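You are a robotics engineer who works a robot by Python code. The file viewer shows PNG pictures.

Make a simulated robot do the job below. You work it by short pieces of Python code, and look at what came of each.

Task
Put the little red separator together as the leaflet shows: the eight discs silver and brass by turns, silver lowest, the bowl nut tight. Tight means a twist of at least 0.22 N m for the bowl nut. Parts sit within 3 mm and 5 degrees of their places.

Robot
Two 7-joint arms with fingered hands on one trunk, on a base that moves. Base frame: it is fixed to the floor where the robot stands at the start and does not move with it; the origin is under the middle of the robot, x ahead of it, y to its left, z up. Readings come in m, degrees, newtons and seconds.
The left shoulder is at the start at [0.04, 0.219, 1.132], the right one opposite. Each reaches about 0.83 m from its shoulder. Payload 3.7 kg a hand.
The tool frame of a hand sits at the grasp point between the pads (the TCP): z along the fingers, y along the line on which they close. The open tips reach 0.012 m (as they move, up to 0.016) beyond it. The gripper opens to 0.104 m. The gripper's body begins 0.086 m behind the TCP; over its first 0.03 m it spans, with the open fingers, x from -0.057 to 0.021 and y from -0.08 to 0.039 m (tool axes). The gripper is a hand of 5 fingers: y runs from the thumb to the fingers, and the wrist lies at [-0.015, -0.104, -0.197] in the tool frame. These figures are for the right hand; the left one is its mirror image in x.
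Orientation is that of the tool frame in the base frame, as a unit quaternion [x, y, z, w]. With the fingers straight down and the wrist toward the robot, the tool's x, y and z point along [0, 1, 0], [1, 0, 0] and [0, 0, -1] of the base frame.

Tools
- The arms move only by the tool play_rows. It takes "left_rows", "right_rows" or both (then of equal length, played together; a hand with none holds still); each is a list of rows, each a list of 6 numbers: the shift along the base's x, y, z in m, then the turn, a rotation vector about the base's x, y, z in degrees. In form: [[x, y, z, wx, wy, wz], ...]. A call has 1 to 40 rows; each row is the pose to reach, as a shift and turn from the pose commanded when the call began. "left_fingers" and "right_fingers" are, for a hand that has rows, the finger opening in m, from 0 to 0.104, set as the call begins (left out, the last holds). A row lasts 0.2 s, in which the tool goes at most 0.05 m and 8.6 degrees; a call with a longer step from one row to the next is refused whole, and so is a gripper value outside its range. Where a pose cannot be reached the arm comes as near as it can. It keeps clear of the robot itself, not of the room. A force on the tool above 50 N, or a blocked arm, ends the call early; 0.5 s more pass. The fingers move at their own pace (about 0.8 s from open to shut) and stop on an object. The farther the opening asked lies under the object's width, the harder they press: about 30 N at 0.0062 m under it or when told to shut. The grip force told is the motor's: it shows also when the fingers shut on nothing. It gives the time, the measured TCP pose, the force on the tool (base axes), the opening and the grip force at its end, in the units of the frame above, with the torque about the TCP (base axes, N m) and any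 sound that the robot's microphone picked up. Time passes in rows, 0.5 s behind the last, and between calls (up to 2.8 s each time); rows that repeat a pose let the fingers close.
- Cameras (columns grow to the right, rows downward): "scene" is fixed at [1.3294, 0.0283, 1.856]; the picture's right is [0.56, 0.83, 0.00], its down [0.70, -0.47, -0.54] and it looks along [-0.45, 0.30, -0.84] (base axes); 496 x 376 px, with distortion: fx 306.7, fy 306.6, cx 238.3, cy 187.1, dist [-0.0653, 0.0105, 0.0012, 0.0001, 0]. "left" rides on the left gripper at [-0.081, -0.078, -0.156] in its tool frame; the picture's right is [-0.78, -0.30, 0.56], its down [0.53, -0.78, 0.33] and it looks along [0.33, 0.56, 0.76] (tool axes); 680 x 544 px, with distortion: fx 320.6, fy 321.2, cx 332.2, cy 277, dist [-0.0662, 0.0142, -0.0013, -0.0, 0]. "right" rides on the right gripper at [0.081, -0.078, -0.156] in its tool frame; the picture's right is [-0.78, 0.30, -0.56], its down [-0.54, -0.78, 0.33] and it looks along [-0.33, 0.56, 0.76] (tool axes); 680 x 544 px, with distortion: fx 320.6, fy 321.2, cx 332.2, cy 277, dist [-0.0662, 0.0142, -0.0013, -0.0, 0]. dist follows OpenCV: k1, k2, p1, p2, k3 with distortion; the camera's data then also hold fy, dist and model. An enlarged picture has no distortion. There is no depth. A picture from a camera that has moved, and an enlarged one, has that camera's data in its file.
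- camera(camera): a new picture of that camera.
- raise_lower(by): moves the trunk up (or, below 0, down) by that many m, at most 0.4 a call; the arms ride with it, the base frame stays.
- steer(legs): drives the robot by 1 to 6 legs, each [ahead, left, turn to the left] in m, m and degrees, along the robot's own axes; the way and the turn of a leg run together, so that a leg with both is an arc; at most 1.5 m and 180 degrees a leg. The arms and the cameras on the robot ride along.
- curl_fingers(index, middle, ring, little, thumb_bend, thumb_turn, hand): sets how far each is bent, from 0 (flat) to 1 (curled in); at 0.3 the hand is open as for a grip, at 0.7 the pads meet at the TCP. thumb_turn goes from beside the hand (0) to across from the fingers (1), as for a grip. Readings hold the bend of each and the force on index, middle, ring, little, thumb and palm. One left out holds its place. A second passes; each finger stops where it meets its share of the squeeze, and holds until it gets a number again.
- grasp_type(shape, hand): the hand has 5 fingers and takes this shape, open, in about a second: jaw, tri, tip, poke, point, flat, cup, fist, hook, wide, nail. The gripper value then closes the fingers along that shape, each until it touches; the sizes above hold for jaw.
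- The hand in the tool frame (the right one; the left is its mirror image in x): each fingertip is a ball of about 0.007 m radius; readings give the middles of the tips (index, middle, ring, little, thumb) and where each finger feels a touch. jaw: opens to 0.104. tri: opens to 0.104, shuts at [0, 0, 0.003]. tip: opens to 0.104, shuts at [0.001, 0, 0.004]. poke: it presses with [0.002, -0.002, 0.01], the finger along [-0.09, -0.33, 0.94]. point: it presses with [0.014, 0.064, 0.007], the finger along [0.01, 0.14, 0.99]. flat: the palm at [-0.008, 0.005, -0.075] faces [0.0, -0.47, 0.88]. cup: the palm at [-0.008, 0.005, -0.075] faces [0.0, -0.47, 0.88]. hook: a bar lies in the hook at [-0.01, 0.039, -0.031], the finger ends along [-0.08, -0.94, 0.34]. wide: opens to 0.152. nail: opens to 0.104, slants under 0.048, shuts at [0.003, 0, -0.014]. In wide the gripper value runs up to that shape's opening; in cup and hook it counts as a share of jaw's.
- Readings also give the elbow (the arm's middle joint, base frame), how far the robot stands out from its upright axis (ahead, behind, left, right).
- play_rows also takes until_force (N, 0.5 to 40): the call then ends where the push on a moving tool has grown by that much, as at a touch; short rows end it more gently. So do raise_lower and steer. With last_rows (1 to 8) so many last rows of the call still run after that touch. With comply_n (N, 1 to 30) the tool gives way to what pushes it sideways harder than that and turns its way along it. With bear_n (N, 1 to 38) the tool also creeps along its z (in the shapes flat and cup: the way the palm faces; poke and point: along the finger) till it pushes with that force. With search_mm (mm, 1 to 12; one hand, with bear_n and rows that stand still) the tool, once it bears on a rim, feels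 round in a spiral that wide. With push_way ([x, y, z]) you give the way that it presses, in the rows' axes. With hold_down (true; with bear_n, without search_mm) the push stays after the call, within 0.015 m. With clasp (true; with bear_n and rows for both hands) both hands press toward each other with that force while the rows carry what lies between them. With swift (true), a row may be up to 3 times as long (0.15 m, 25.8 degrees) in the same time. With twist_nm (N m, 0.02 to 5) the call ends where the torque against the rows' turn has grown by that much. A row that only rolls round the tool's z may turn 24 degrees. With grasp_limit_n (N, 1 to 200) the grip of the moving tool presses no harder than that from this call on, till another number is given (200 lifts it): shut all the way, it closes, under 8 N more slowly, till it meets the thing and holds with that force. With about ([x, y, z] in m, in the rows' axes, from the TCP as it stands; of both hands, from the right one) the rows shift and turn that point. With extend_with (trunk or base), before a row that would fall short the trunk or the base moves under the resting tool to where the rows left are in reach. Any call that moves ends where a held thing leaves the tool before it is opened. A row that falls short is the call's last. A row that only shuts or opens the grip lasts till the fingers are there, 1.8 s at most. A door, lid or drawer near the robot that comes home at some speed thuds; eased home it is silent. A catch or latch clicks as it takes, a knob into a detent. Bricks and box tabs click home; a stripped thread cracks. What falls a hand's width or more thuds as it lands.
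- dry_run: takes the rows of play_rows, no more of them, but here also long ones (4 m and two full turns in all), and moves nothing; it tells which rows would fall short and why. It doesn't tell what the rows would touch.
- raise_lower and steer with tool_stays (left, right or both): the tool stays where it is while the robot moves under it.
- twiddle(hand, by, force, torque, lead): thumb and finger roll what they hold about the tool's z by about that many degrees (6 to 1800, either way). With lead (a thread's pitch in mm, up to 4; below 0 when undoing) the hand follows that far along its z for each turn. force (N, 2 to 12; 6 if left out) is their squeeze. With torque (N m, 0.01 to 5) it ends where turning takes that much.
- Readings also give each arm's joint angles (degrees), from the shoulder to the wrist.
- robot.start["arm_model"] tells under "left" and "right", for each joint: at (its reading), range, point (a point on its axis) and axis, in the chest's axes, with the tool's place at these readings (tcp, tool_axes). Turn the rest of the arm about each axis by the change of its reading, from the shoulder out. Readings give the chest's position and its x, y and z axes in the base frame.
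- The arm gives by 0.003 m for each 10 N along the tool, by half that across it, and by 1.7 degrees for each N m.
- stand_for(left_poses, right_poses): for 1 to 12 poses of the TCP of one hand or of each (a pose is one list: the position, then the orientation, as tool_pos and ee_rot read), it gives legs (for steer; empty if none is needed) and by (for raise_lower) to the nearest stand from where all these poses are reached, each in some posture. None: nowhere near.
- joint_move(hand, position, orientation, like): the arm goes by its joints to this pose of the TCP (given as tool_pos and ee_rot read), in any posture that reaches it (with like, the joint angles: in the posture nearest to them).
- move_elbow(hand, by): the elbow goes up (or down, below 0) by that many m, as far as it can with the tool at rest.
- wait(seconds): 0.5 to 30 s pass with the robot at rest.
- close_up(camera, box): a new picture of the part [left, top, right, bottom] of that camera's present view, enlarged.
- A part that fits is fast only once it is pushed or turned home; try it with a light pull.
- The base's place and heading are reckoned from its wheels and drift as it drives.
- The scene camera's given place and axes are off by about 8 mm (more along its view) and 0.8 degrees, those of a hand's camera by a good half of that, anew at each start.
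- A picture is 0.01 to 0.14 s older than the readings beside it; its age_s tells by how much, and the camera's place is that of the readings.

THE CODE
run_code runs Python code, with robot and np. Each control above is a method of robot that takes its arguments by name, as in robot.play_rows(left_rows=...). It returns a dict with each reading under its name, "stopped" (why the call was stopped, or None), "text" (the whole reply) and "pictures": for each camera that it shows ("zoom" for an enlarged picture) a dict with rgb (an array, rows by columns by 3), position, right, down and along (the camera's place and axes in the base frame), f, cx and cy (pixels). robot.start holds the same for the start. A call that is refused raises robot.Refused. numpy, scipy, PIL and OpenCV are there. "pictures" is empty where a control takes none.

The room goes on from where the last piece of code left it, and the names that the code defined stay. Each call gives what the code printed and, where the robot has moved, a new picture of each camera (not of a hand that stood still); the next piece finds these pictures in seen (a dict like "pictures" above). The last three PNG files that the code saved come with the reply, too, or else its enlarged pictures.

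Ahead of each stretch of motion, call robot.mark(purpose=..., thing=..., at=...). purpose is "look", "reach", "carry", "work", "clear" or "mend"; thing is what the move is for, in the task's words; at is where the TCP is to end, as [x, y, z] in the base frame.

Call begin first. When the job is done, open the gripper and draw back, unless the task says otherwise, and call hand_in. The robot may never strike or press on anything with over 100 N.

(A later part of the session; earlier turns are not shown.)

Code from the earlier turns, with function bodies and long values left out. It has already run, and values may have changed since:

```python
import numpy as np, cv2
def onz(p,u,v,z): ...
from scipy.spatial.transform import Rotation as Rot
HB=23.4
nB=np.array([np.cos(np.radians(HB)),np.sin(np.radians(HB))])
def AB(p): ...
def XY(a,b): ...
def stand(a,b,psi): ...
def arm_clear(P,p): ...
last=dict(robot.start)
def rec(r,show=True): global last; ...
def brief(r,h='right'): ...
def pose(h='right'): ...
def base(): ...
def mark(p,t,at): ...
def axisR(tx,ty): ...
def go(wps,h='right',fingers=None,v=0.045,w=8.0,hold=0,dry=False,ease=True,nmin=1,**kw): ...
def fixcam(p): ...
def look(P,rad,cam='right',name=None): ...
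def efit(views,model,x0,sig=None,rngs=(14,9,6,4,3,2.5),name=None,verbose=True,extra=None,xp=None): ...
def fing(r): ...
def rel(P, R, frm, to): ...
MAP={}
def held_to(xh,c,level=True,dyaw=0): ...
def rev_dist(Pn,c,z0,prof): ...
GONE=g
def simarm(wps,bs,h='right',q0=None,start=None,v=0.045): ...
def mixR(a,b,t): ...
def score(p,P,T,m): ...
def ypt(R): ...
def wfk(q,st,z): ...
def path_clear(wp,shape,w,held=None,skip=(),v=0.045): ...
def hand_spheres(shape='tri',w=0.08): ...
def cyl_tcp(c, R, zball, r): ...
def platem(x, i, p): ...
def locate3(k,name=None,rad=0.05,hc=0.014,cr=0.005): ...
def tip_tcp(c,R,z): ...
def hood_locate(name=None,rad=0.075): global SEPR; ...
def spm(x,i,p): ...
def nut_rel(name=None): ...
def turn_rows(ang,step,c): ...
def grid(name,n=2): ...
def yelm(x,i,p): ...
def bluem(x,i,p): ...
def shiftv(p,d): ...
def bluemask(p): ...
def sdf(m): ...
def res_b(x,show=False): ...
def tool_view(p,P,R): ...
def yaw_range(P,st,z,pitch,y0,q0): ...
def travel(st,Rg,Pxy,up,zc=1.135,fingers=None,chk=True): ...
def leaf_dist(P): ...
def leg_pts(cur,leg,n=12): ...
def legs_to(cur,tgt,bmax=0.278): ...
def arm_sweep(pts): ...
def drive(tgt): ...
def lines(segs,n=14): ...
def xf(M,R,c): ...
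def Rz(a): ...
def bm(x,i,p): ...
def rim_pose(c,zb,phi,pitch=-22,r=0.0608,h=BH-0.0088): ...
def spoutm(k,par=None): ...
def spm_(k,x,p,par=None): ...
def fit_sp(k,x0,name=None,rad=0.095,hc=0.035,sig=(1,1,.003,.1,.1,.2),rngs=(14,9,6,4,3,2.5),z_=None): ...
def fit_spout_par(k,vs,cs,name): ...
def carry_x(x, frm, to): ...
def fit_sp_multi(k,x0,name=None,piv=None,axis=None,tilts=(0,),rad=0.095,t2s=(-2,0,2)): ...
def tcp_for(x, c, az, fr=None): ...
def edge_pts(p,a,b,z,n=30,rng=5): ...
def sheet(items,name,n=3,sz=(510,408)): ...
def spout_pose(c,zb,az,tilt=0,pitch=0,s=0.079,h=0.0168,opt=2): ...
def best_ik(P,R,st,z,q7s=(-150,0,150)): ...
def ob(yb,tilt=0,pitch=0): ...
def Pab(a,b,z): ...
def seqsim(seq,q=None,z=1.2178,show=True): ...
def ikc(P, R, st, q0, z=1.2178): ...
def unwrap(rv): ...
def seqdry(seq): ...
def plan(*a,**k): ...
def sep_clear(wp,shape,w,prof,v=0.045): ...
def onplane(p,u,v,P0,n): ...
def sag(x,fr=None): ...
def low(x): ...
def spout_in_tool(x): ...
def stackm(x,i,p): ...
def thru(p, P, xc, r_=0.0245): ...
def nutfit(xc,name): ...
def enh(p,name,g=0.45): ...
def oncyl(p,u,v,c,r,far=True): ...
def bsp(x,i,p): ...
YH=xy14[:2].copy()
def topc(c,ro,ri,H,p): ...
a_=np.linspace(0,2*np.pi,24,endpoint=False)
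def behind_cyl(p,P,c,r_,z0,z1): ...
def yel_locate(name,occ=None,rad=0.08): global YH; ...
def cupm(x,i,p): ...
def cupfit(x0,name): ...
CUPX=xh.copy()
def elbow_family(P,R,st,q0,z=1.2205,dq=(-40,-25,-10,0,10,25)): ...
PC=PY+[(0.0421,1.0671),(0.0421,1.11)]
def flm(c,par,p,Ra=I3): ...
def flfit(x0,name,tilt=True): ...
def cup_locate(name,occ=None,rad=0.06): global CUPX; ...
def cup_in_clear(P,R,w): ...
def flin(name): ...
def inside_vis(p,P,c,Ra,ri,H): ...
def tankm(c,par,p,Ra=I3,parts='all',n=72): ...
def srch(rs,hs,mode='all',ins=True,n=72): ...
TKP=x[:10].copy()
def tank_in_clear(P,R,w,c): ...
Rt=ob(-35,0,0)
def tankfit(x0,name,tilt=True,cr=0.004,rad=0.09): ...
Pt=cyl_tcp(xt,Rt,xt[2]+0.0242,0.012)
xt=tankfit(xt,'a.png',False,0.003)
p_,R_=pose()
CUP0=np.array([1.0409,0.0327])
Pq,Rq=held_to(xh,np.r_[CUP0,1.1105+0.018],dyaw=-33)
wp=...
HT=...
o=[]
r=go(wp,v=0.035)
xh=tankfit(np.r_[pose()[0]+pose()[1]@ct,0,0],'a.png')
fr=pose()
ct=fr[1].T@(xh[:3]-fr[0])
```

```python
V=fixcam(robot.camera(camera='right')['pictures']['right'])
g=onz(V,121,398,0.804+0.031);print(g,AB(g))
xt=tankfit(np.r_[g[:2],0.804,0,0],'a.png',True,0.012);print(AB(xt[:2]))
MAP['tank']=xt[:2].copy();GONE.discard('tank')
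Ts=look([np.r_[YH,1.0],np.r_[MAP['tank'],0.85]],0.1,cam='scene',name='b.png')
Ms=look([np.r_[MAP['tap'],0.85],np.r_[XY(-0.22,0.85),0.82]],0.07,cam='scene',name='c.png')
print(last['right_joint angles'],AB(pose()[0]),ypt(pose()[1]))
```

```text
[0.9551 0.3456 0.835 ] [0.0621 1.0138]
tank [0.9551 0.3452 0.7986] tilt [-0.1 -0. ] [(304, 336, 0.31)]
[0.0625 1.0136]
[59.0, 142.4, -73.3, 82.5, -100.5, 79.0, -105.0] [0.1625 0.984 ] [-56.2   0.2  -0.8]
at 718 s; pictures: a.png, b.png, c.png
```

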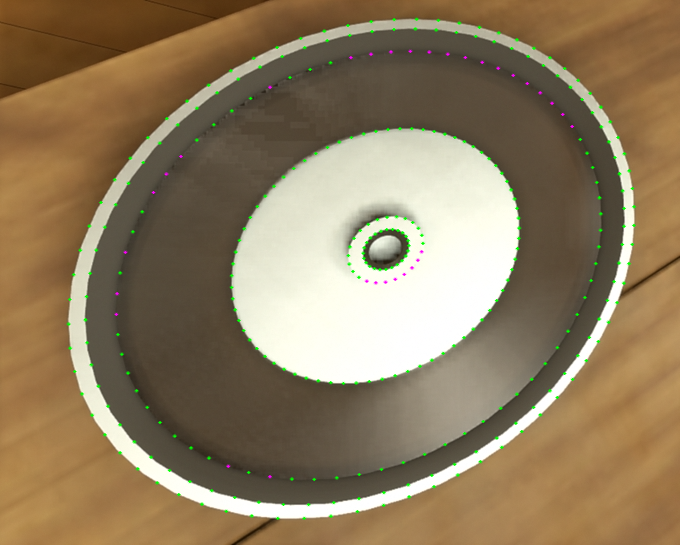

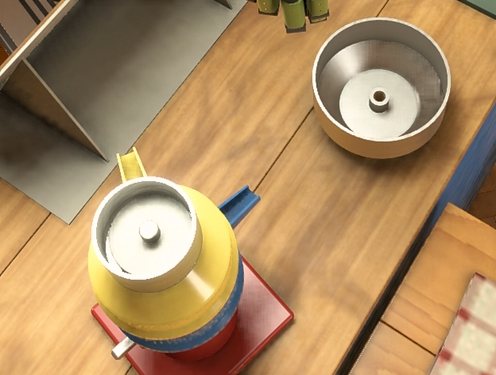

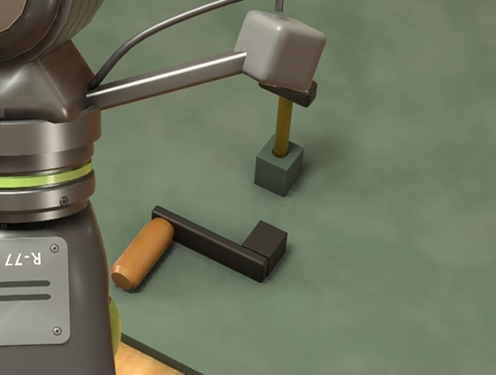

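```python
def tank_pose(c,zb,yb,pitch=-24,depth=0.028): return rim_pose(c,zb,yb+HB,pitch,r=0.0794,h=0.0833-depth)
b0=base();qn=np.array(last['right_joint angles'])
for yb in (-170,-150,-130,-110,-90,-70,90,120,150):
    P,R=tank_pose(xt[:2],0.80,yb);b=best_ik(P,R,b0,1.2215,(-100,0,100));print('pick',yb,AB(P).round(3),b)
for psi,A in ((71.6,-0.147),(70,-0.05),(60,0.05),(50,0.12),(40,0.2),(25,0.2)):
    for yb in (-130,-100,-70,-40,-10,20,50):
        P,R=tank_pose(CUP0,1.1105+0.015,yb);b=best_ik(P,R,stand(A,0.272,psi),1.2215,(-130,-40))
        if b and b[0]>=5: print('place',psi,A,yb,b[:3])
```

```text
pick -170 [0.076 0.935] (23, [86, 124, -119, 76, -77, 72, 9], 0.103, [0.13, 0.7], 1.22)
pick -150 [0.102 0.945] (21, [91, 126, -119, 72, -85, 76, -13], 0.094, [0.13, 0.69], 1.21)
pick -130 [0.123 0.963] (22, [94, 125, -120, 66, -89, 75, -36], 0.093, [0.13, 0.7], 1.2)
pick -110 [0.137 0.986] (24, [98, 123, -121, 57, -92, 73, -61], 0.092, [0.12, 0.71], 1.19)
pick -90 [0.142 1.014] (24, [105, 119, -123, 46, -95, 71, -86], 0.088, [0.1, 0.72], 1.17)
pick -70 [0.137 1.041] (19, [117, 114, -128, 32, -98, 68, -113], 0.081, [0.07, 0.74], 1.16)
pick 90 [-0.017  1.014] (20, [92, 105, -127, 53, -53, 60, 97], 0.128, [0.05, 0.77], 1.21)
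pick 120 [-0.006  0.974] (26, [94, 113, -121, 66, -66, 66, 77], 0.113, [0.08, 0.74], 1.2)
pick 150 [0.023 0.945] (31, [73, 115, -116, 75, -57, 62, 46], 0.13, [0.09, 0.74], 1.25)
place 60 0.05 -100 (11, [51, 121, -54, 40, -92, 104, -96], 0.238)
place 50 0.12 -70 (21, [9, 115, -23, 43, -76, 94, -113], 0.271)
place 50 0.12 -40 (14, [143, 75, -111, 23, -121, 101, -151], 0.227)
place 40 0.2 -130 (17, [-6, 127, -10, 74, -56, 98, -29], 0.203)
place 40 0.2 -40 (15, [122, 60, -107, 30, -102, 100, -135], 0.247)
place 25 0.2 -70 (12, [113, 40, -103, 21, -99, 103, -108], 0.267)
at 718 s; pictures: none, as the robot has not moved
```

```python
for pt in (-24,-28):
  for yb in (90,110,135,160,180,200):
    P,R=tank_pose(CUP0,1.1105+0.012,yb,pt);b=best_ik(P,R,b0,1.2215,(-130,0,100))
    print('place here',pt,yb,b)
Ls=look(Pab(0.1,0.85,0.85),0.2,cam='scene',name='a.png')
print(Ls['f'])
```

```text
place here -24 90 None
place here -24 110 None
place here -24 135 None
place here -24 160 None
place here -24 180 None
place here -24 200 None
place here -28 90 None
place here -28 110 None
place here -28 135 None
place here -28 160 None
place here -28 180 None
place here -28 200 None
1046.4
at 718 s; pictures: a.png
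```

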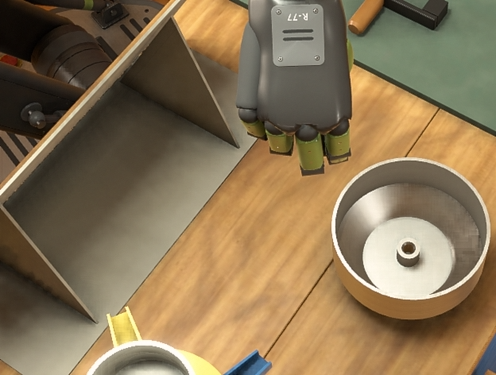

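```python
print([AB(onz(Ls,u,v,0.803)).round(3) for u,v in [(240,149),(96,323)]])
for psi,A in ((60,0.08),(55,0.1),(55,0.14),(50,0.14),(50,0.18)):
    for yb in (-125,-110,-95,-80):
        P,R=tank_pose(CUP0,1.1105+0.025,yb);b=best_ik(P,R,stand(A,0.272,psi),1.2215,(-100,))
        if b and b[0]>=10: print('place',psi,A,yb,b[:3])
Pg,Rg=tank_pose(xt[:2],0.80,-125);p0,R0_=pose()
wp=[(Pg+[0,0,0.17]+0.01*np.r_[nB,0],ob(-105,0,-20)),(Pg+[0,0,0.055],Rg)]
path_clear(wp,'tri',0.04);simarm(wp+[(Pg,Rg)],base());go(wp+[(Pg,Rg)],dry=True)
S=hand_spheres('tri',0.036);W=S[:,:3]@Rg.T+Pg;r_=np.hypot(*(W[:,:2]-xt[:2]).T);h=W[:,2]-0.80
d=np.hypot(np.abs(r_-0.0782)-0.0018,np.maximum(h-0.0833,0))-S[:,3];print('wall clearance',d.min(),S[np.argmin(d)].round(3),'inside',d[r_<0.078].min(),'outside',d[r_>0.078].min(),'lowest',(h-S[:,3]).min())
```

```text
[array([0.049, 0.793]), array([0.302, 0.79 ])]
place 60 0.08 -80 (15, [40, 118, -47, 34, -88, 100, -116], 0.265)
place 55 0.1 -80 (13, [34, 114, -34, 42, -91, 102, -108], 0.266)
place 50 0.14 -80 (15, [16, 115, -22, 51, -82, 100, -98], 0.266)
place 50 0.18 -80 (15, [13, 116, -19, 57, -80, 100, -91], 0.266)
hand (np.float64(0.0156), 'tank') mat 0.0768 held (9, '')
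arm axis to leaflet 0.103 at 12 / 13 ik err 0.0 q end [  89.  123. -122.   64.  -84.   70.  -43.] elbow [0.12 0.71] 1.21
13 rows: every row is in reach
wall clearance 0.010831907748809702 [ 0.    -0.034 -0.02   0.01 ] inside 0.010831907748809702 outside 0.011307338205161293 lowest 0.03427740209253459
at 718 s; pictures: scene
```

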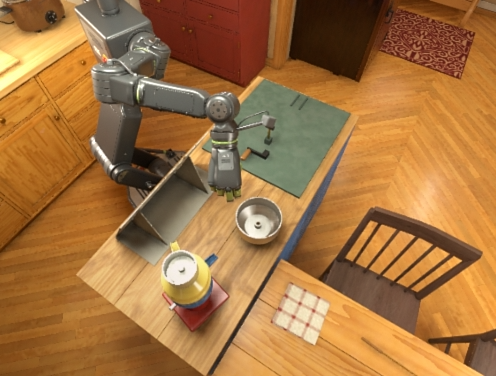

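```python
mark('mend','tank',Pg)
assert go(wp,dry=True)
r=go(wp,fingers=0.036)
P_,R_,J=wfk(np.array(r['right_joint angles']),base(),r['chest position'][2]);print('arm-leaflet',arm_clear(J,P_))
xt=tankfit(np.r_[xt[:2],0.80,0,0],'a.png',False,0.008)
Ls=look(Pab(0.1,0.8,1.05),0.2,cam='scene',name='c.png')
```

```text
11 rows: every row is in reach
t 721.7 stop: None | pos [0.9372 0.2695 0.9119] F [-0.3  1.4 -0.3] w 0.0363 gf 0.0
   q [  82.2  126.7 -109.1   69.3  -85.2   77.6  -41.7] elbow AB [0.139 0.689] 1.2415 base [0.1915, 0.2428, 95.0] chest z 1.222
arm-leaflet 0.13422482389144735
tank [0.9521 0.3479 0.7994] tilt [-0.1 -0.1] [(291, 328, 0.26)]
at 722 s; pictures: scene, right, a.png, c.png
```

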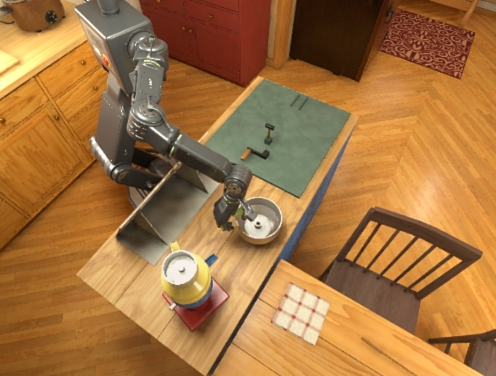

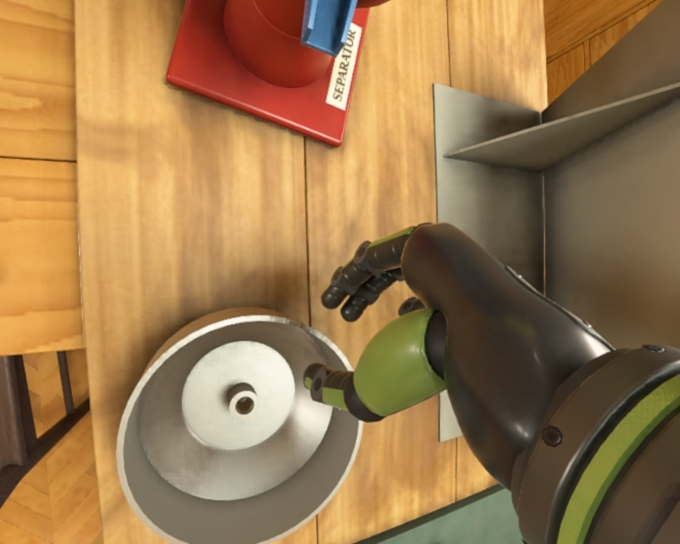

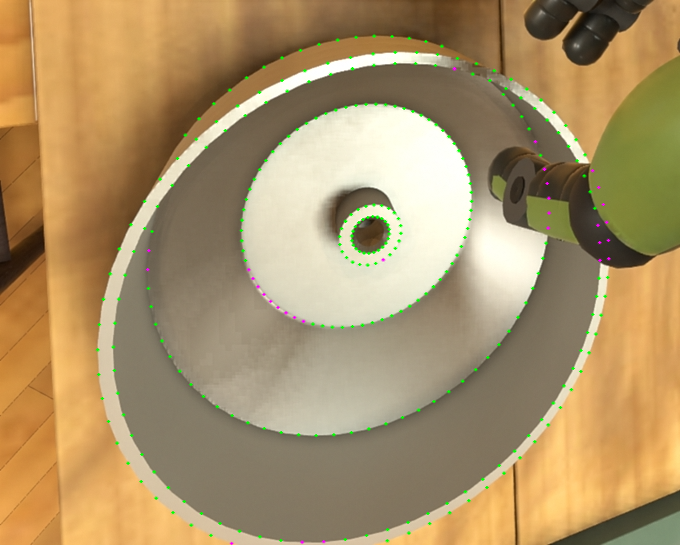

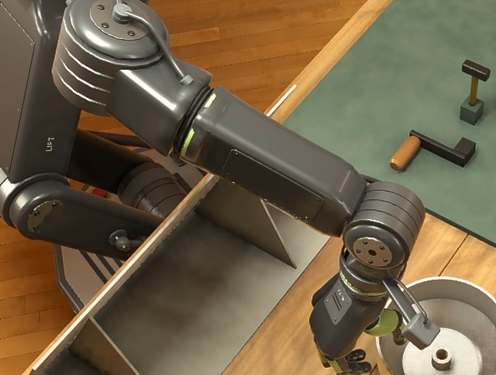

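```python
MAP['tank']=xt[:2].copy()
Pg,Rg=rim_pose(xt[:2],xt[2],-125+HB,-24,r=0.080,h=0.0833-0.028)
wp=[(Pg+[0,0,0.04],Rg),(Pg,Rg)];simarm(wp,base());assert go(wp,dry=True,v=0.015)
mark('mend','tank',Pg)
r=go(wp,v=0.015,until_force=5);fing(r)
xt=tankfit(xt,None,False,0.003);p_,R_=pose();print('radial',np.hypot(*(p_[:2]-xt[:2])),'depth',xt[2]+0.0833-p_[2])
if not r['stopped']:
    r=go([(pose()[0],None)],fingers=0,grasp_limit_n=18,hold=7);fing(r)
    xt=tankfit(xt,'a.png',True,0.003);fr=pose();ct=fr[1].T@(xt[:3]-fr[0]);print(ct)
    Y8=look(pose()[0],0.05,name='b.png')
```

```text
arm axis to leaflet 0.1 at 1 / 2 ik err 0.0 q end [  90.  124. -121.   65.  -85.   71.  -42.] elbow [0.13 0.7 ] 1.21
6 rows: every row is in reach
t 724.5 stop: None | pos [0.9369 0.2697 0.8525] F [-0.9  0.1 -0.7] w 0.0363 gf 0.0
   q [  89.1  123.  -122.    64.7  -84.    70.1  -42.1] elbow AB [0.126 0.706] 1.2131 base [0.1915, 0.2428, 95.0] chest z 1.222
[0.0, 0.0, 0.1, 0.1, 0.0, 0.0] [0.0082, 0.0251, 0.0042] [-0.009, 0.0256, 0.0044] [-0.0003, -0.0263, 0.0034] None
tank [0.9521 0.3477 0.7981] tilt [-0.1 -0.1] [(226, 328, 0.25)]
radial 0.07946776592967812 depth 0.028925303328723673
t 728.3 stop: None | pos [0.9366 0.2694 0.8526] F [0.1 0.4 0.6] w 0.0028 gf 18.1
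   q [  88.8  122.9 -121.9   64.8  -84.1   70.4  -41.9] elbow AB [0.124 0.706] 1.2118 base [0.1915, 0.2428, 95.0] chest z 1.2209
[8.0, 9.1, 0.0, 0.0, 16.9, 0.0] [0.0085, 0.0058, 0.0022] [-0.0121, 0.0023, 0.0021] [0.0004, -0.0083, 0.0016] [[0.0094, 0.0009, 0.0051], [-0.0094, -0.001, 0.0082], None, None, [0.0005, -0.0039, 0.0002]]
tank [0.9599 0.3508 0.8011] tilt [ 2.7 -4.5] [(93, 329, 0.55)]
[ 0.0066 -0.0566  0.081 ]
at 728 s; pictures: scene, right, a.png, b.png
```

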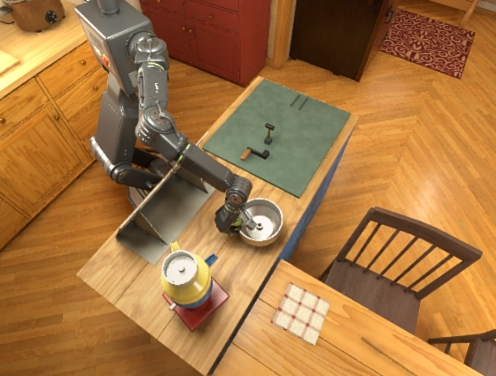

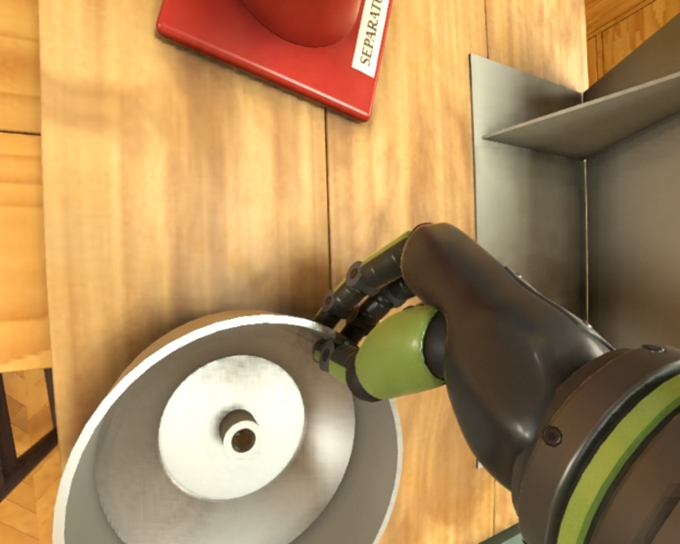

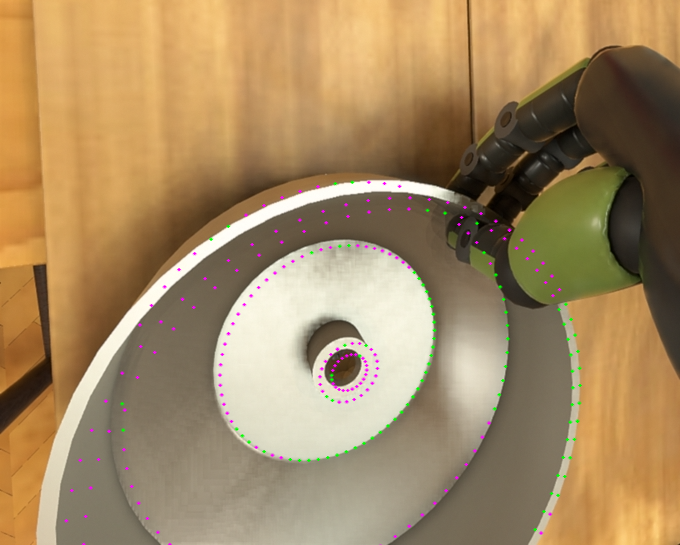

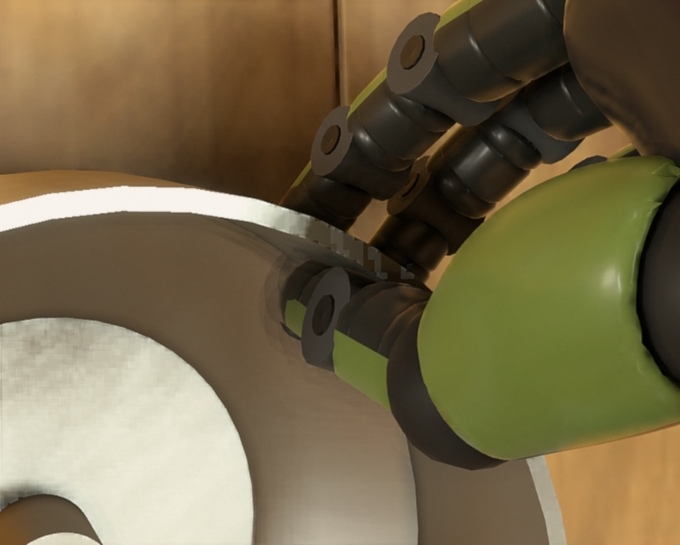

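```python
def tankmulti(x0,name,ya=np.arange(-15,15.1,2.5),ta=np.arange(-10,10.1,2.5),ra=(-5,-2.5,0,2.5,5)):
    x0=np.array(x0,float);z_=look(x0[:3]+[0,0,0.05],0.09);m_=lambda x,i,p:tankm(x[:3],TKP,p,axisR(x[3],x[4]));p_,R_=pose();c=[]
    u=np.r_[p_[:2]-x0[:2],0];u/=np.linalg.norm(u);t=np.cross([0,0,1],u)
    for y in ya:
        for a in ta:
            for b in ra:
                D=Rot.from_rotvec(np.radians(a)*t+np.radians(b)*u).as_matrix()@Rz(np.radians(y));ax=D@axisR(*x0[3:5])[:,2]
                x=np.r_[p_+D@(x0[:3]-p_),-np.arcsin(ax[1]),np.arcsin(ax[0])];c.append((score(z_,*tankm(x[:3],TKP,z_,axisR(x[3],x[4]),n=36)),x))
    best=None
    for s_,x in sorted(c,key=lambda a:-a[0])[:8]:
        y,st=efit([z_],m_,x,sig=[1,1,.01,.2,.2],rngs=(10,7,5,3,2.5),verbose=False)
        if best is None or st[0][0]>best[1][0][0]: best=(y,st)
    x,st=efit([z_],m_,best[0],sig=[1,1,.01,.2,.2],rngs=(2.5,),verbose=False,name=name)
    ax=R_.T@axisR(x[3],x[4])[:,2]
    print('tank',x[:3],'tilt',np.degrees(x[3:5]).round(1),st,'in hand',(R_.T@(x[:3]-p_)).round(4),np.degrees([np.arctan2(ax[0],-ax[2]),np.arctan2(ax[1],-ax[2])]).round(1));return x
xh=tankmulti(np.r_[MAP['tank'],0.7985,0,0],'a.png');fr=pose()
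```

```text
tank [0.9626 0.3486 0.8043] tilt [ 3.9 -1.7] [(226, 328, 0.22)] in hand [ 0.0097 -0.0564  0.0775] [ -0.9 -19.5]
at 728 s; pictures: a.png
```

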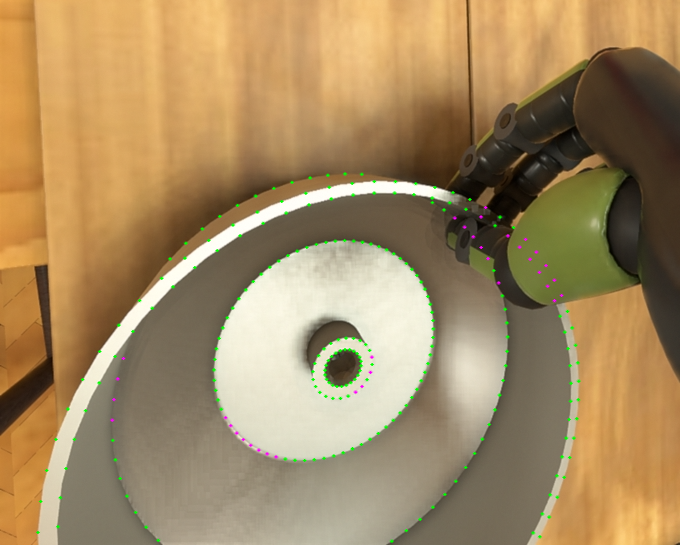

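```python
mark('carry','tank',np.r_[CUP0,1.16])
ct=fr[1].T@(xh[:3]-fr[0])
r=go([(fr[0]+[0,0,0.02],None)],v=0.01);fing(r);print(r['right_moment'])
xh=tankmulti(np.r_[pose()[0]+pose()[1]@ct,xh[3:]],None,ya=(-4,-2,0,2,4),ta=(-6,-4,-2,0,2,4,6),ra=(-3,0,3))
r=robot.wait(seconds=3);rec(r,False);brief(r);fing(r);print(r['right_moment'])
xh=tankmulti(xh,'a.png',ya=(-4,-2,0,2,4),ta=(-4,-2,0,2,4),ra=(-3,0,3));fr=pose();ct=fr[1].T@(xh[:3]-fr[0])
```

```text
t 730.0 stop: None | pos [0.9377 0.268  0.8733] F [-0.1  0.5 -3.3] w 0.0001 gf 17.9
   q [  86.7  124.3 -117.    66.3  -84.8   73.5  -42. ] elbow AB [0.131 0.702] 1.2207 base [0.1915, 0.2428, 95.0] chest z 1.2214
[4.5, 12.4, 0.0, 0.0, 16.4, 0.0] [0.0074, 0.0017, 0.0019] [-0.0057, 0.0044, 0.0034] [-0.0039, -0.0108, 0.0021] [[0.0069, -0.0026, 0.0042], [-0.0056, 0.0002, 0.0069], None, None, [-0.0028, -0.005, 0.0001]]
[-0.24, 0.02, 0.0]
tank [0.955  0.3483 0.8336] tilt [6.2 1.3] [(84, 327, 0.65)] in hand [ 0.0014 -0.059   0.0695] [  2.2 -18. ]
t 733.0 stop: None | pos [0.9376 0.2678 0.8733] F [-0.7 -0.1 -2.6] w 0.001 gf 18.3
   q [  86.7  124.3 -117.    66.3  -84.8   73.6  -42. ] elbow AB [0.131 0.702] 1.2207 base [0.1915, 0.2428, 95.0] chest z 1.2214
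[6.2, 9.5, 0.0, 0.0, 15.5, 0.0] [0.0067, 0.0043, 0.003] [-0.0077, 0.0017, 0.0035] [0.0011, -0.01, 0.003] [[0.008, -0.0002, 0.0051], [-0.0053, -0.0007, 0.0093], None, None, [0.0005, -0.0044, 0.0012]]
[-0.26, 0.08, -0.03]
tank [0.9625 0.3495 0.8251] tilt [ 3.8 -5.4] [(225, 328, 0.24)] in hand [ 0.0085 -0.0584  0.0783] [ -5.2 -18.9]
at 733 s; pictures: scene, right, a.png
```

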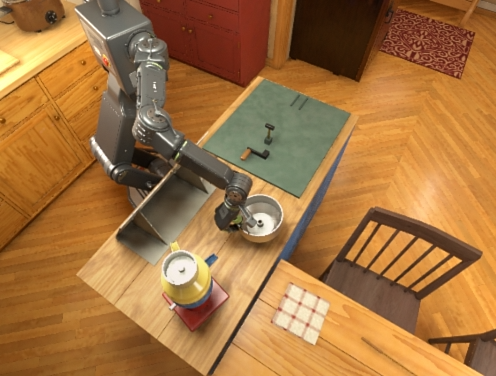

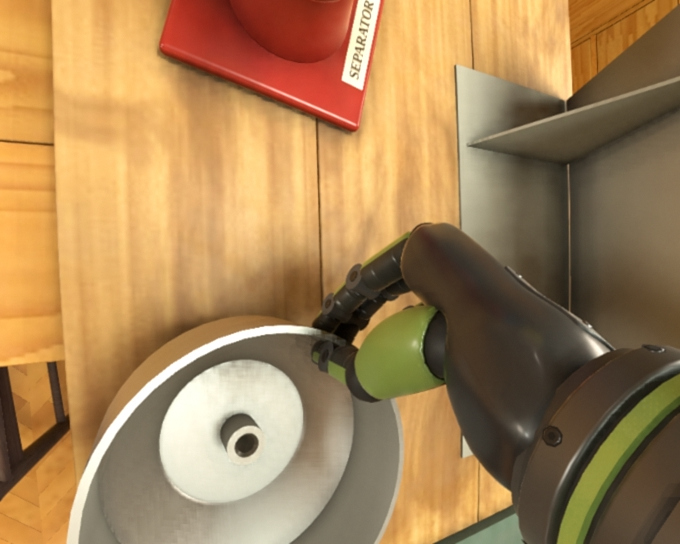

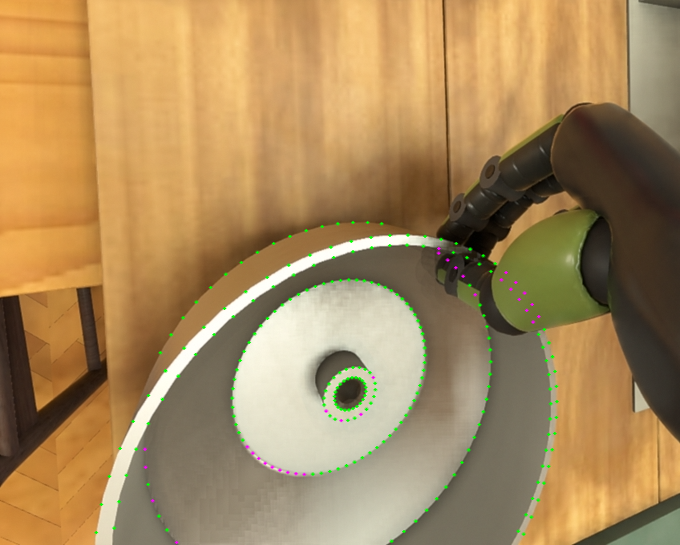

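```python
ims=[]
for i in range(4):
    r=robot.wait(seconds=0.5);rec(r,False);print(r['t'],r['right_ft_force'],r['right_moment']);fing(r)
    ims.append((str(r['t']),robot.camera(camera='right')['pictures']['right']))
sheet(ims,'a.png',2,(680,544))
```

```text
733.5 [0.5, 0.2, -3.1] [-0.23, 0.07, 0.01]
[6.3, 10.7, 0.1, 0.1, 16.6, 0.1] [0.0067, 0.0043, 0.003] [-0.0085, 0.0024, 0.0034] [0.0012, -0.0097, 0.0016] [[0.0076, -0.0002, 0.0049], [-0.0048, -0.001, 0.0091], None, None, [0.0009, -0.0049, 0.001]]
734.0 [-0.6, 0.2, -3.3] [-0.24, 0.05, 0.01]
[6.5, 10.7, 0.0, 0.0, 16.8, 0.1] [0.0067, 0.0043, 0.003] [-0.0085, 0.0024, 0.0034] [0.0012, -0.0097, 0.0016] [[0.0086, -0.0002, 0.0047], [-0.005, -0.0008, 0.0088], None, None, [0.0001, -0.0048, 0.0006]]
734.5 [0.3, 0.7, -2.5] [-0.25, 0.06, 0.0]
[6.2, 10.6, 0.0, 0.0, 16.3, 0.0] [0.0067, 0.0043, 0.003] [-0.0094, 0.0024, 0.0029] [0.0012, -0.0097, 0.0016] [[0.0081, -0.0001, 0.0045], [-0.0069, -0.0014, 0.0094], None, None, [0.0003, -0.0049, 0.0016]]
735.0 [1.0, 0.8, -3.5] [-0.24, 0.08, -0.02]
[5.3, 11.4, 0.0, 0.0, 16.2, 0.1] [0.0067, 0.0043, 0.003] [-0.0079, 0.003, 0.0036] [0.0012, -0.0097, 0.0016] [[0.0071, -0.0006, 0.0049], [-0.0052, -0.0009, 0.0089], None, None, [-0.0001, -0.0046, 0.0007]]
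at 735 s; pictures: scene, a.png
```

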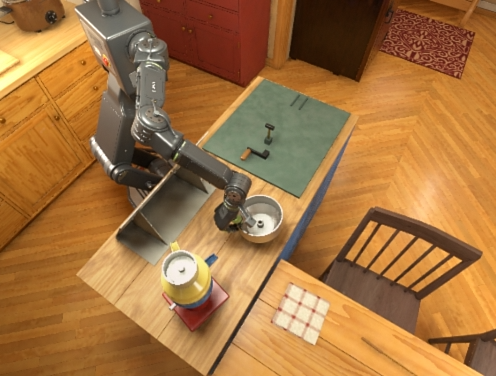

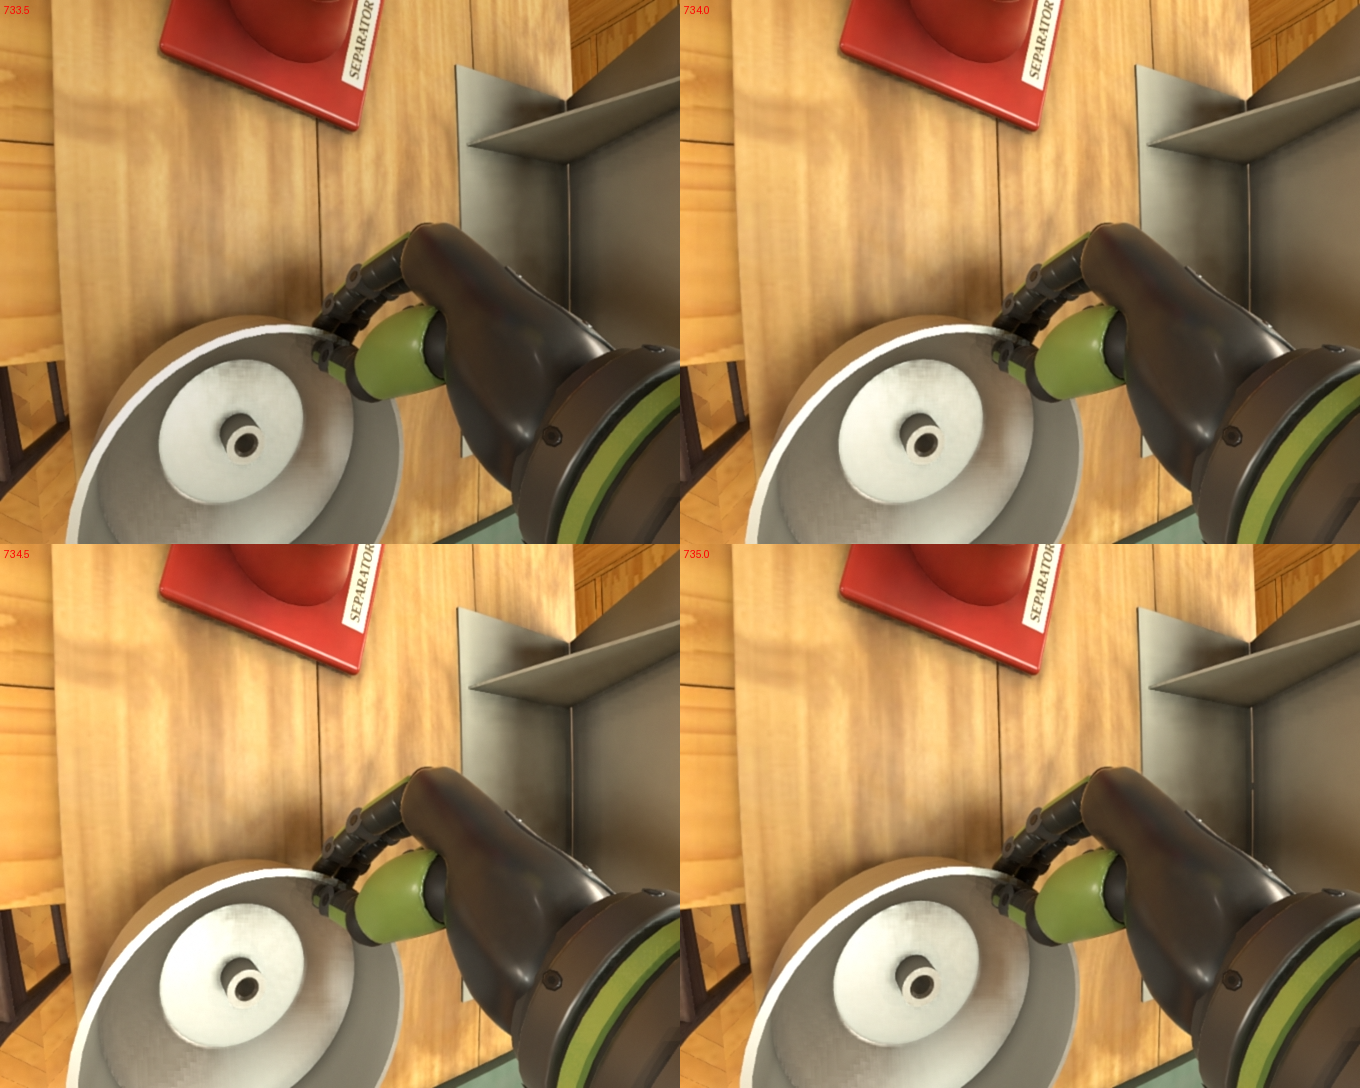

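```python
def tstat(x):
    p_,R_=pose();return round(float(0.0833-(p_-x[:3])@axisR(x[3],x[4])[:,2]),4)
print('depth before',tstat(xh))
xh=tankmulti(xh,None,ya=(-6,-4,-2,0,2,4,6),ta=(-4,-2,0,2,4),ra=(-3,0,3));print(tstat(xh))
for i in range(3):
    r=robot.wait(seconds=1);rec(r,False);fing(r)
    xh=tankmulti(xh,'a.png',ya=(-6,-4,-2,0,2,4,6),ta=(-4,-2,0,2,4),ra=(-3,0,3));print(r['t'],'depth',tstat(xh))
fr=pose();ct=fr[1].T@(xh[:3]-fr[0])
```

```text
depth before 0.0279
tank [0.9678 0.3495 0.8262] tilt [ 4.1 -7.1] [(227, 328, 0.22)] in hand [ 0.0127 -0.0582  0.0779] [ -6.6 -18.9]
0.0274
[5.9, 10.8, 0.0, 0.0, 16.2, 0.0] [0.0066, 0.0055, 0.0033] [-0.0084, 0.0022, 0.0039] [0.0012, -0.0097, 0.0016] [[0.0076, 0.0, 0.0052], [-0.0061, -0.0011, 0.0091], None, None, [-0.0003, -0.0069, 0.0]]
tank [0.9677 0.3493 0.826 ] tilt [ 4.2 -5.9] [(226, 329, 0.27)] in hand [ 0.0127 -0.0579  0.078 ] [ -5.4 -19.1]
736.0 depth 0.0276
[5.8, 10.7, 0.0, 0.0, 16.3, 0.0] [0.0066, 0.0055, 0.0033] [-0.0084, 0.0022, 0.0039] [0.0, -0.0099, 0.0018] [[0.0083, 0.0004, 0.0047], [-0.0057, -0.001, 0.0086], None, None, [-0.0007, -0.0061, 0.0012]]
tank [0.9678 0.3493 0.826 ] tilt [ 4.1 -6.2] [(227, 328, 0.25)] in hand [ 0.0127 -0.0579  0.078 ] [ -5.7 -19.1]
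737.0 depth 0.0276
[5.5, 11.4, 0.0, 0.0, 16.6, 0.0] [0.0082, 0.0042, 0.0022] [-0.0084, 0.0022, 0.0039] [0.0, -0.0099, 0.0018] [[0.0089, 0.0004, 0.0042], [-0.0061, -0.0005, 0.0082], None, None, [-0.0009, -0.0057, 0.0002]]
tank [0.9656 0.3504 0.8263] tilt [ 4.2 -7. ] [(225, 329, 0.23)] in hand [ 0.0104 -0.0586  0.0779] [ -6.5 -18.8]
738.0 depth 0.0277
at 738 s; pictures: scene, a.png
```

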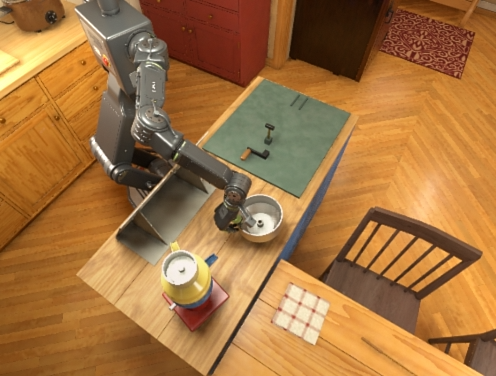

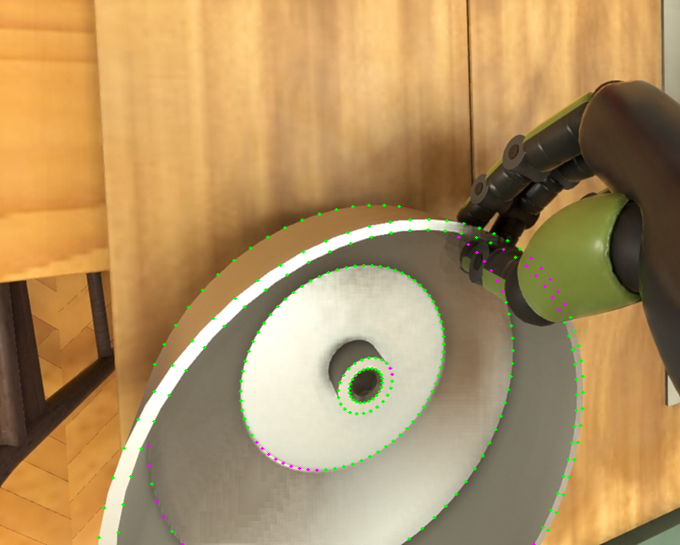

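```python
r=robot.play_rows(right_rows=[[0,0,0.004,0,0,0]]*4,grasp_limit_n=13);rec(r,False);brief(r);fing(r)
for i in range(3):
    xh=tankmulti(xh,'a.png',ya=(-6,-4,-2,0,2,4,6),ta=(-8,-6,-4,-2,0,2,4,6,8),ra=(-3,0,3));print(r['t'],'depth',tstat(xh))
    if i<2: r=robot.wait(seconds=1);rec(r,False);fing(r)
fr=pose();ct=fr[1].T@(xh[:3]-fr[0])
```

```text
t 738.9 stop: None | pos [0.9377 0.2698 0.8778] F [ 0.3  0.  -2.5] w 0.0015 gf 13.4
   q [  86.   125.1 -116.    67.3  -84.8   73.4  -41.9] elbow AB [0.132 0.696] 1.2258 base [0.1915, 0.2428, 95.0] chest z 1.2214
[4.0, 10.1, 0.1, 0.0, 13.9, 0.0] [0.0082, 0.0052, 0.0026] [-0.0075, 0.0017, 0.0036] [-0.0004, -0.0109, 0.0024] [[0.009, 0.0002, 0.0061], [-0.0052, -0.0013, 0.0084], None, None, [-0.0016, -0.0066, 0.0006]]
tank [0.966  0.3502 0.8294] tilt [ 2.9 -7.7] [(229, 328, 0.24)] in hand [ 0.0119 -0.057   0.0789] [ -7.5 -20. ]
738.9 depth 0.0276
[3.7, 9.8, 0.1, 0.0, 13.3, 0.1] [0.0086, 0.005, 0.002] [-0.0075, 0.0017, 0.0036] [-0.0002, -0.0104, 0.003] [[0.0105, 0.0002, 0.0038], [-0.0052, -0.0008, 0.0088], None, None, [-0.0012, -0.0062, 0.0003]]
tank [0.9646 0.3509 0.8292] tilt [ 2.8 -7.8] [(234, 328, 0.26)] in hand [ 0.0103 -0.0572  0.0792] [ -7.7 -20. ]
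739.9 depth 0.0276
[3.7, 9.8, 0.0, 0.0, 13.2, 0.0] [0.0086, 0.005, 0.002] [-0.0075, 0.0017, 0.0036] [-0.0002, -0.0104, 0.003] [[0.0095, -0.0002, 0.0048], [-0.0054, -0.0009, 0.0093], None, None, [-0.0006, -0.0055, 0.0005]]
tank [0.9646 0.351  0.8292] tilt [ 2.8 -7.8] [(232, 328, 0.25)] in hand [ 0.0103 -0.0572  0.0792] [ -7.7 -20. ]
740.9 depth 0.0276
at 741 s; pictures: scene, right, a.png
```

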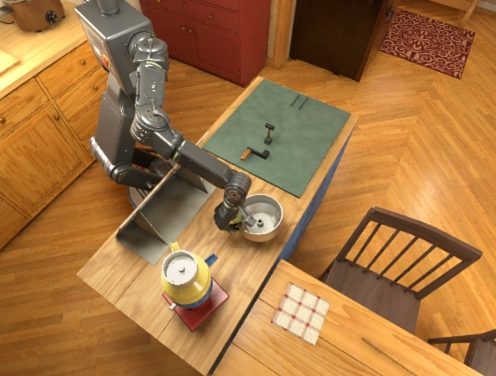

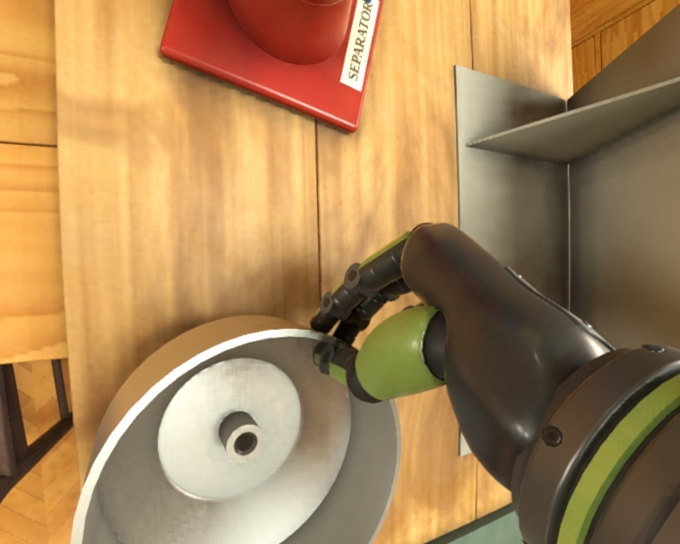

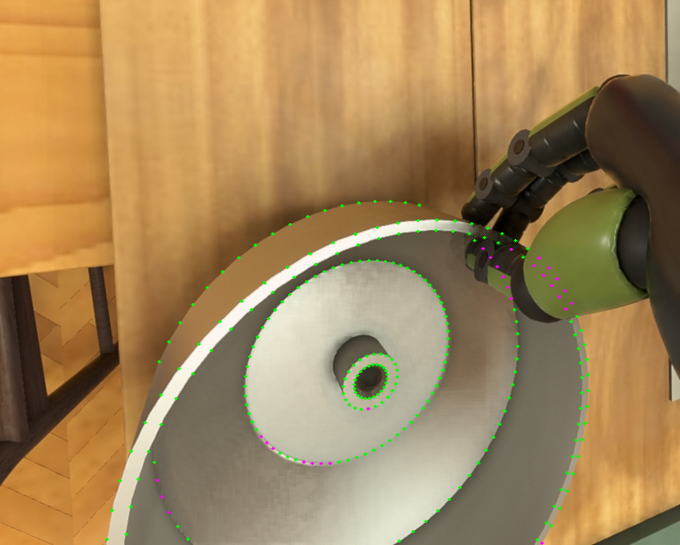

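```python
b0=base()
for psi,A in ((62,0.06),(55,0.1),(50,0.14),(45,0.18),(40,0.2)):
    for dy in (25,40,55,70,85):
        P,R=held_to(xh,np.r_[CUP0,1.1105+0.025],dyaw=dy);b=best_ik(P,R,stand(A,0.272,psi),1.2215,(-100,))
        if b and b[0]>=8: print(psi,A,dy,ypt(R),b[:3])
```

```text
62 0.06 25 [-102.8   -7.7  -19.8] (8, [36, 118, -55, 28, -85, 107, -104], 0.241)
62 0.06 40 [-87.8  -7.7 -19.8] (12, [24, 113, -49, 14, -81, 102, -125], 0.25)
55 0.1 40 [-87.8  -7.7 -19.8] (11, [18, 115, -33, 37, -84, 104, -107], 0.258)
55 0.1 55 [-72.8  -7.7 -19.8] (18, [7, 115, -31, 31, -76, 97, -124], 0.27)
55 0.1 85 [-42.8  -7.7 -19.8] (14, [155, 76, -117, 18, -137, 101, -158], 0.23)
50 0.14 40 [-87.8  -7.7 -19.8] (13, [1, 119, -23, 45, -73, 102, -98], 0.258)
50 0.14 55 [-72.8  -7.7 -19.8] (19, [-8, 120, -22, 40, -67, 96, -115], 0.274)
50 0.14 85 [-42.8  -7.7 -19.8] (10, [139, 74, -110, 30, -126, 105, -147], 0.226)
45 0.18 25 [-102.8   -7.7  -19.8] (13, [-11, 126, -18, 54, -59, 102, -76], 0.241)
45 0.18 85 [-42.8  -7.7 -19.8] (11, [129, 66, -111, 32, -113, 104, -139], 0.239)
40 0.2 85 [-42.8  -7.7 -19.8] (13, [122, 55, -109, 26, -107, 102, -138], 0.249)
at 741 s; pictures: none, as the robot has not moved
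```

```python
stT=stand(0.10,0.272,55)
Pq,Rq=held_to(xh,np.r_[CUP0,1.1105+0.025],dyaw=53);Pe,Re=rel(Pq,Rq,stT,b0);print(AB(Pe),Pe[2],ypt(Re),AB(fr[0]),ypt(fr[1]))
wp=[(fr[0]+[0,0,0.07],mixR(fr[1],Re,0.12)),(Pe*0.7+fr[0]*0.3,mixR(fr[1],Re,0.7)),(Pe,Re)]
HT=(np.vstack([np.c_[r_*np.cos(a_),r_*np.sin(a_),0*a_+h_] for r_,h_ in[(0.05,0),(0.08,0.032),(0.08,0.083)]])@axisR(*xh[3:]).T+xh[:3]-fr[0])@fr[1]
path_clear(wp,'tri',0.003,held=HT,skip=('tank',),v=0.025);q=simarm(wp,b0)
go(wp,dry=True,v=0.025,w=5)
print(seqdry([(P,R,b0) for P,R in wp]+[(Pq-[0,0,0.032],Rq,stT)]))
print('tank centre at end of lift',AB(Pe+Re@ct))
o=[]
for r_ in np.array(plan(wp,v=0.025)):
    W=np.vstack([HT,hand_spheres('tri',0.003)[:,:3]])@(Rot.from_rotvec(r_[3:],degrees=True).as_matrix()@fr[1]).T+fr[0]+r_[:3];o.append(round(float(rev_dist(W,CUP0,0,PC).min()),3))
print(o)
```

```text
[-0.0056  1.0634] 1.191206570290968 [-58.2  -7.7 -19.8] [0.1247 0.9678] [-124.9   -0.1  -24.3]
hand (np.float64(0.1372), 'leaflet') mat 0.0602 held (0.0187, 'mat')
arm axis to leaflet 0.124 at 0 / 11 ik err 0.0 q end [  12.  112.  -20.   31.  -92.  103. -121.] elbow [-0.01  0.78] 1.33
17 rows: every row is in reach
every row is in reach
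tank centre at end of lift [-0.0741  1.0204]
[0.141, 0.14, 0.141, 0.138, 0.141, 0.152, 0.169, 0.189, 0.208, 0.228, 0.244, 0.259, 0.276, 0.294, 0.312, 0.324, 0.33]
at 741 s; pictures: scene
```

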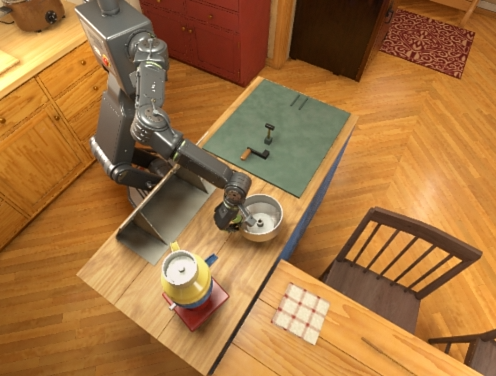

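```python
for psi,A in ((71.6,0.1),(71.6,0.15),(66,0.1),(66,0.15),(62,0.12)):
    for dy in (35,50,65):
        P,R=held_to(xh,np.r_[CUP0,1.1105+0.025],dyaw=dy);st_=stand(A,0.272,psi);b=best_ik(P,R,st_,1.2215,(-100,))
        Pe,Re=rel(P,R,st_,b0)
        if b and b[0]>=8: print(psi,A,dy,ypt(R)[0],b[:3],AB(Pe+Re@ct).round(3),seqdry([(Pe*0.7+fr[0]*0.3,mixR(fr[1],Re,0.7),b0),(Pe,Re,b0),(P-[0,0,0.032],R,st_)])[:60])
```

```text
71.6 0.1 35 -92.8 (11, [49, 125, -67, 30, -87, 104, -112], 0.252) [0.137 0.968] every row is in reach
71.6 0.1 50 -77.8 (16, [43, 120, -67, 19, -82, 99, -131], 0.252) [0.137 0.968] every row is in reach
71.6 0.15 50 -77.8 (11, [51, 125, -59, 41, -92, 104, -115], 0.261) [0.087 0.968] every row is in reach
71.6 0.15 65 -62.8 (16, [47, 123, -57, 36, -91, 99, -131], 0.257) [0.087 0.968] every row is in reach
66 0.1 35 -92.8 (9, [45, 122, -57, 36, -90, 106, -107], 0.252) [0.067 0.993] every row is in reach
66 0.1 50 -77.8 (14, [38, 119, -55, 28, -87, 101, -124], 0.259) [0.067 0.993] every row is in reach
66 0.1 65 -62.8 (19, [30, 116, -52, 21, -81, 95, -141], 0.253) [0.067 0.993] every row is in reach
66 0.15 50 -77.8 (9, [46, 120, -49, 44, -95, 106, -112], 0.259) [0.018 0.988] every row is in reach
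66 0.15 65 -62.8 (14, [41, 118, -46, 40, -94, 101, -127], 0.257) [0.018 0.988] every row is in reach
62 0.12 50 -77.8 (11, [35, 117, -44, 38, -92, 104, -116], 0.263) [-0.003  1.003] every row is in reach
62 0.12 65 -62.8 (17, [28, 116, -41, 33, -87, 98, -132], 0.26) [-0.003  1.003] every row is in reach
at 741 s; pictures: scene
```

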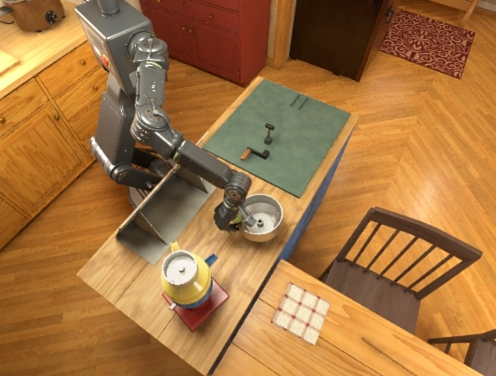

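```python
stT=stand(0.14,0.272,b0[2]-HB)
Pq,Rq=held_to(xh,np.r_[CUP0,1.1105+0.027],dyaw=58);Pe,Re=rel(Pq,Rq,stT,b0);print(AB(Pe),Pe[2],ypt(Re))
wp=[(fr[0]+[0,0,0.06],mixR(fr[1],Re,0.15)),(Pe*0.7+fr[0]*0.3,mixR(fr[1],Re,0.7)),(Pe,Re)]
path_clear(wp,'tri',0.003,held=HT,skip=('tank',),v=0.02);q=simarm(wp,b0)
assert go(wp,dry=True,v=0.02,w=4)
mark('carry','tank',Pq-[0,0,0.032])
r=go(wp,v=0.02,w=4);fing(r);GONE.add('tank')
if not r['stopped']:
    ax=pose()[1]@fr[1].T@axisR(*xh[3:])[:,2]
    xh=tankmulti(np.r_[pose()[0]+pose()[1]@ct,-ax[1],ax[0]],'a.png',ya=(-8,-6,-4,-2,0,2,4,6,8),ta=(-6,-4,-2,0,2,4,6),ra=(-6,-3,0,3,6));print('depth',tstat(xh));fr=pose();ct=fr[1].T@(xh[:3]-fr[0])
```

```text
[0.1724 0.9968] 1.193206570290968 [-69.8  -7.7 -19.8]
hand (np.float64(0.1381), 'leaflet') mat 0.0585 held (0.0169, 'mat')
arm axis to leaflet 0.123 at 0 / 10 ik err 0.0 q end [  45.  124.  -62.   35.  -86.   99. -127.] elbow [0.08 0.72] 1.34
18 rows: every row is in reach
t 745.6 stop: None | pos [0.9826 0.2371 1.1933] F [ 0.3 -0.3 -2.2] w 0.001 gf 13.1
   q [  45.2  124.4  -62.1   35.6  -85.7   99.  -125.9] elbow AB [0.077 0.714] 1.3423 base [0.1915, 0.2428, 95.0] chest z 1.22
[3.2, 10.0, 0.1, 0.0, 13.1, 0.0] [0.0083, 0.0046, 0.0029] [-0.0074, 0.0025, 0.0033] [0.0015, -0.0108, 0.0031] [[0.0097, 0.0001, 0.0049], [-0.0032, -0.0013, 0.0092], None, None, [-0.001, -0.005, -0.0001]]
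tank [0.9342 0.301  1.1364] tilt [ 0.3 -1.6] [(237, 329, 0.3)] in hand [ 0.0196 -0.0558  0.0785] [ -9.2 -20.8]
depth 0.0273
at 746 s; pictures: scene, right, a.png
```

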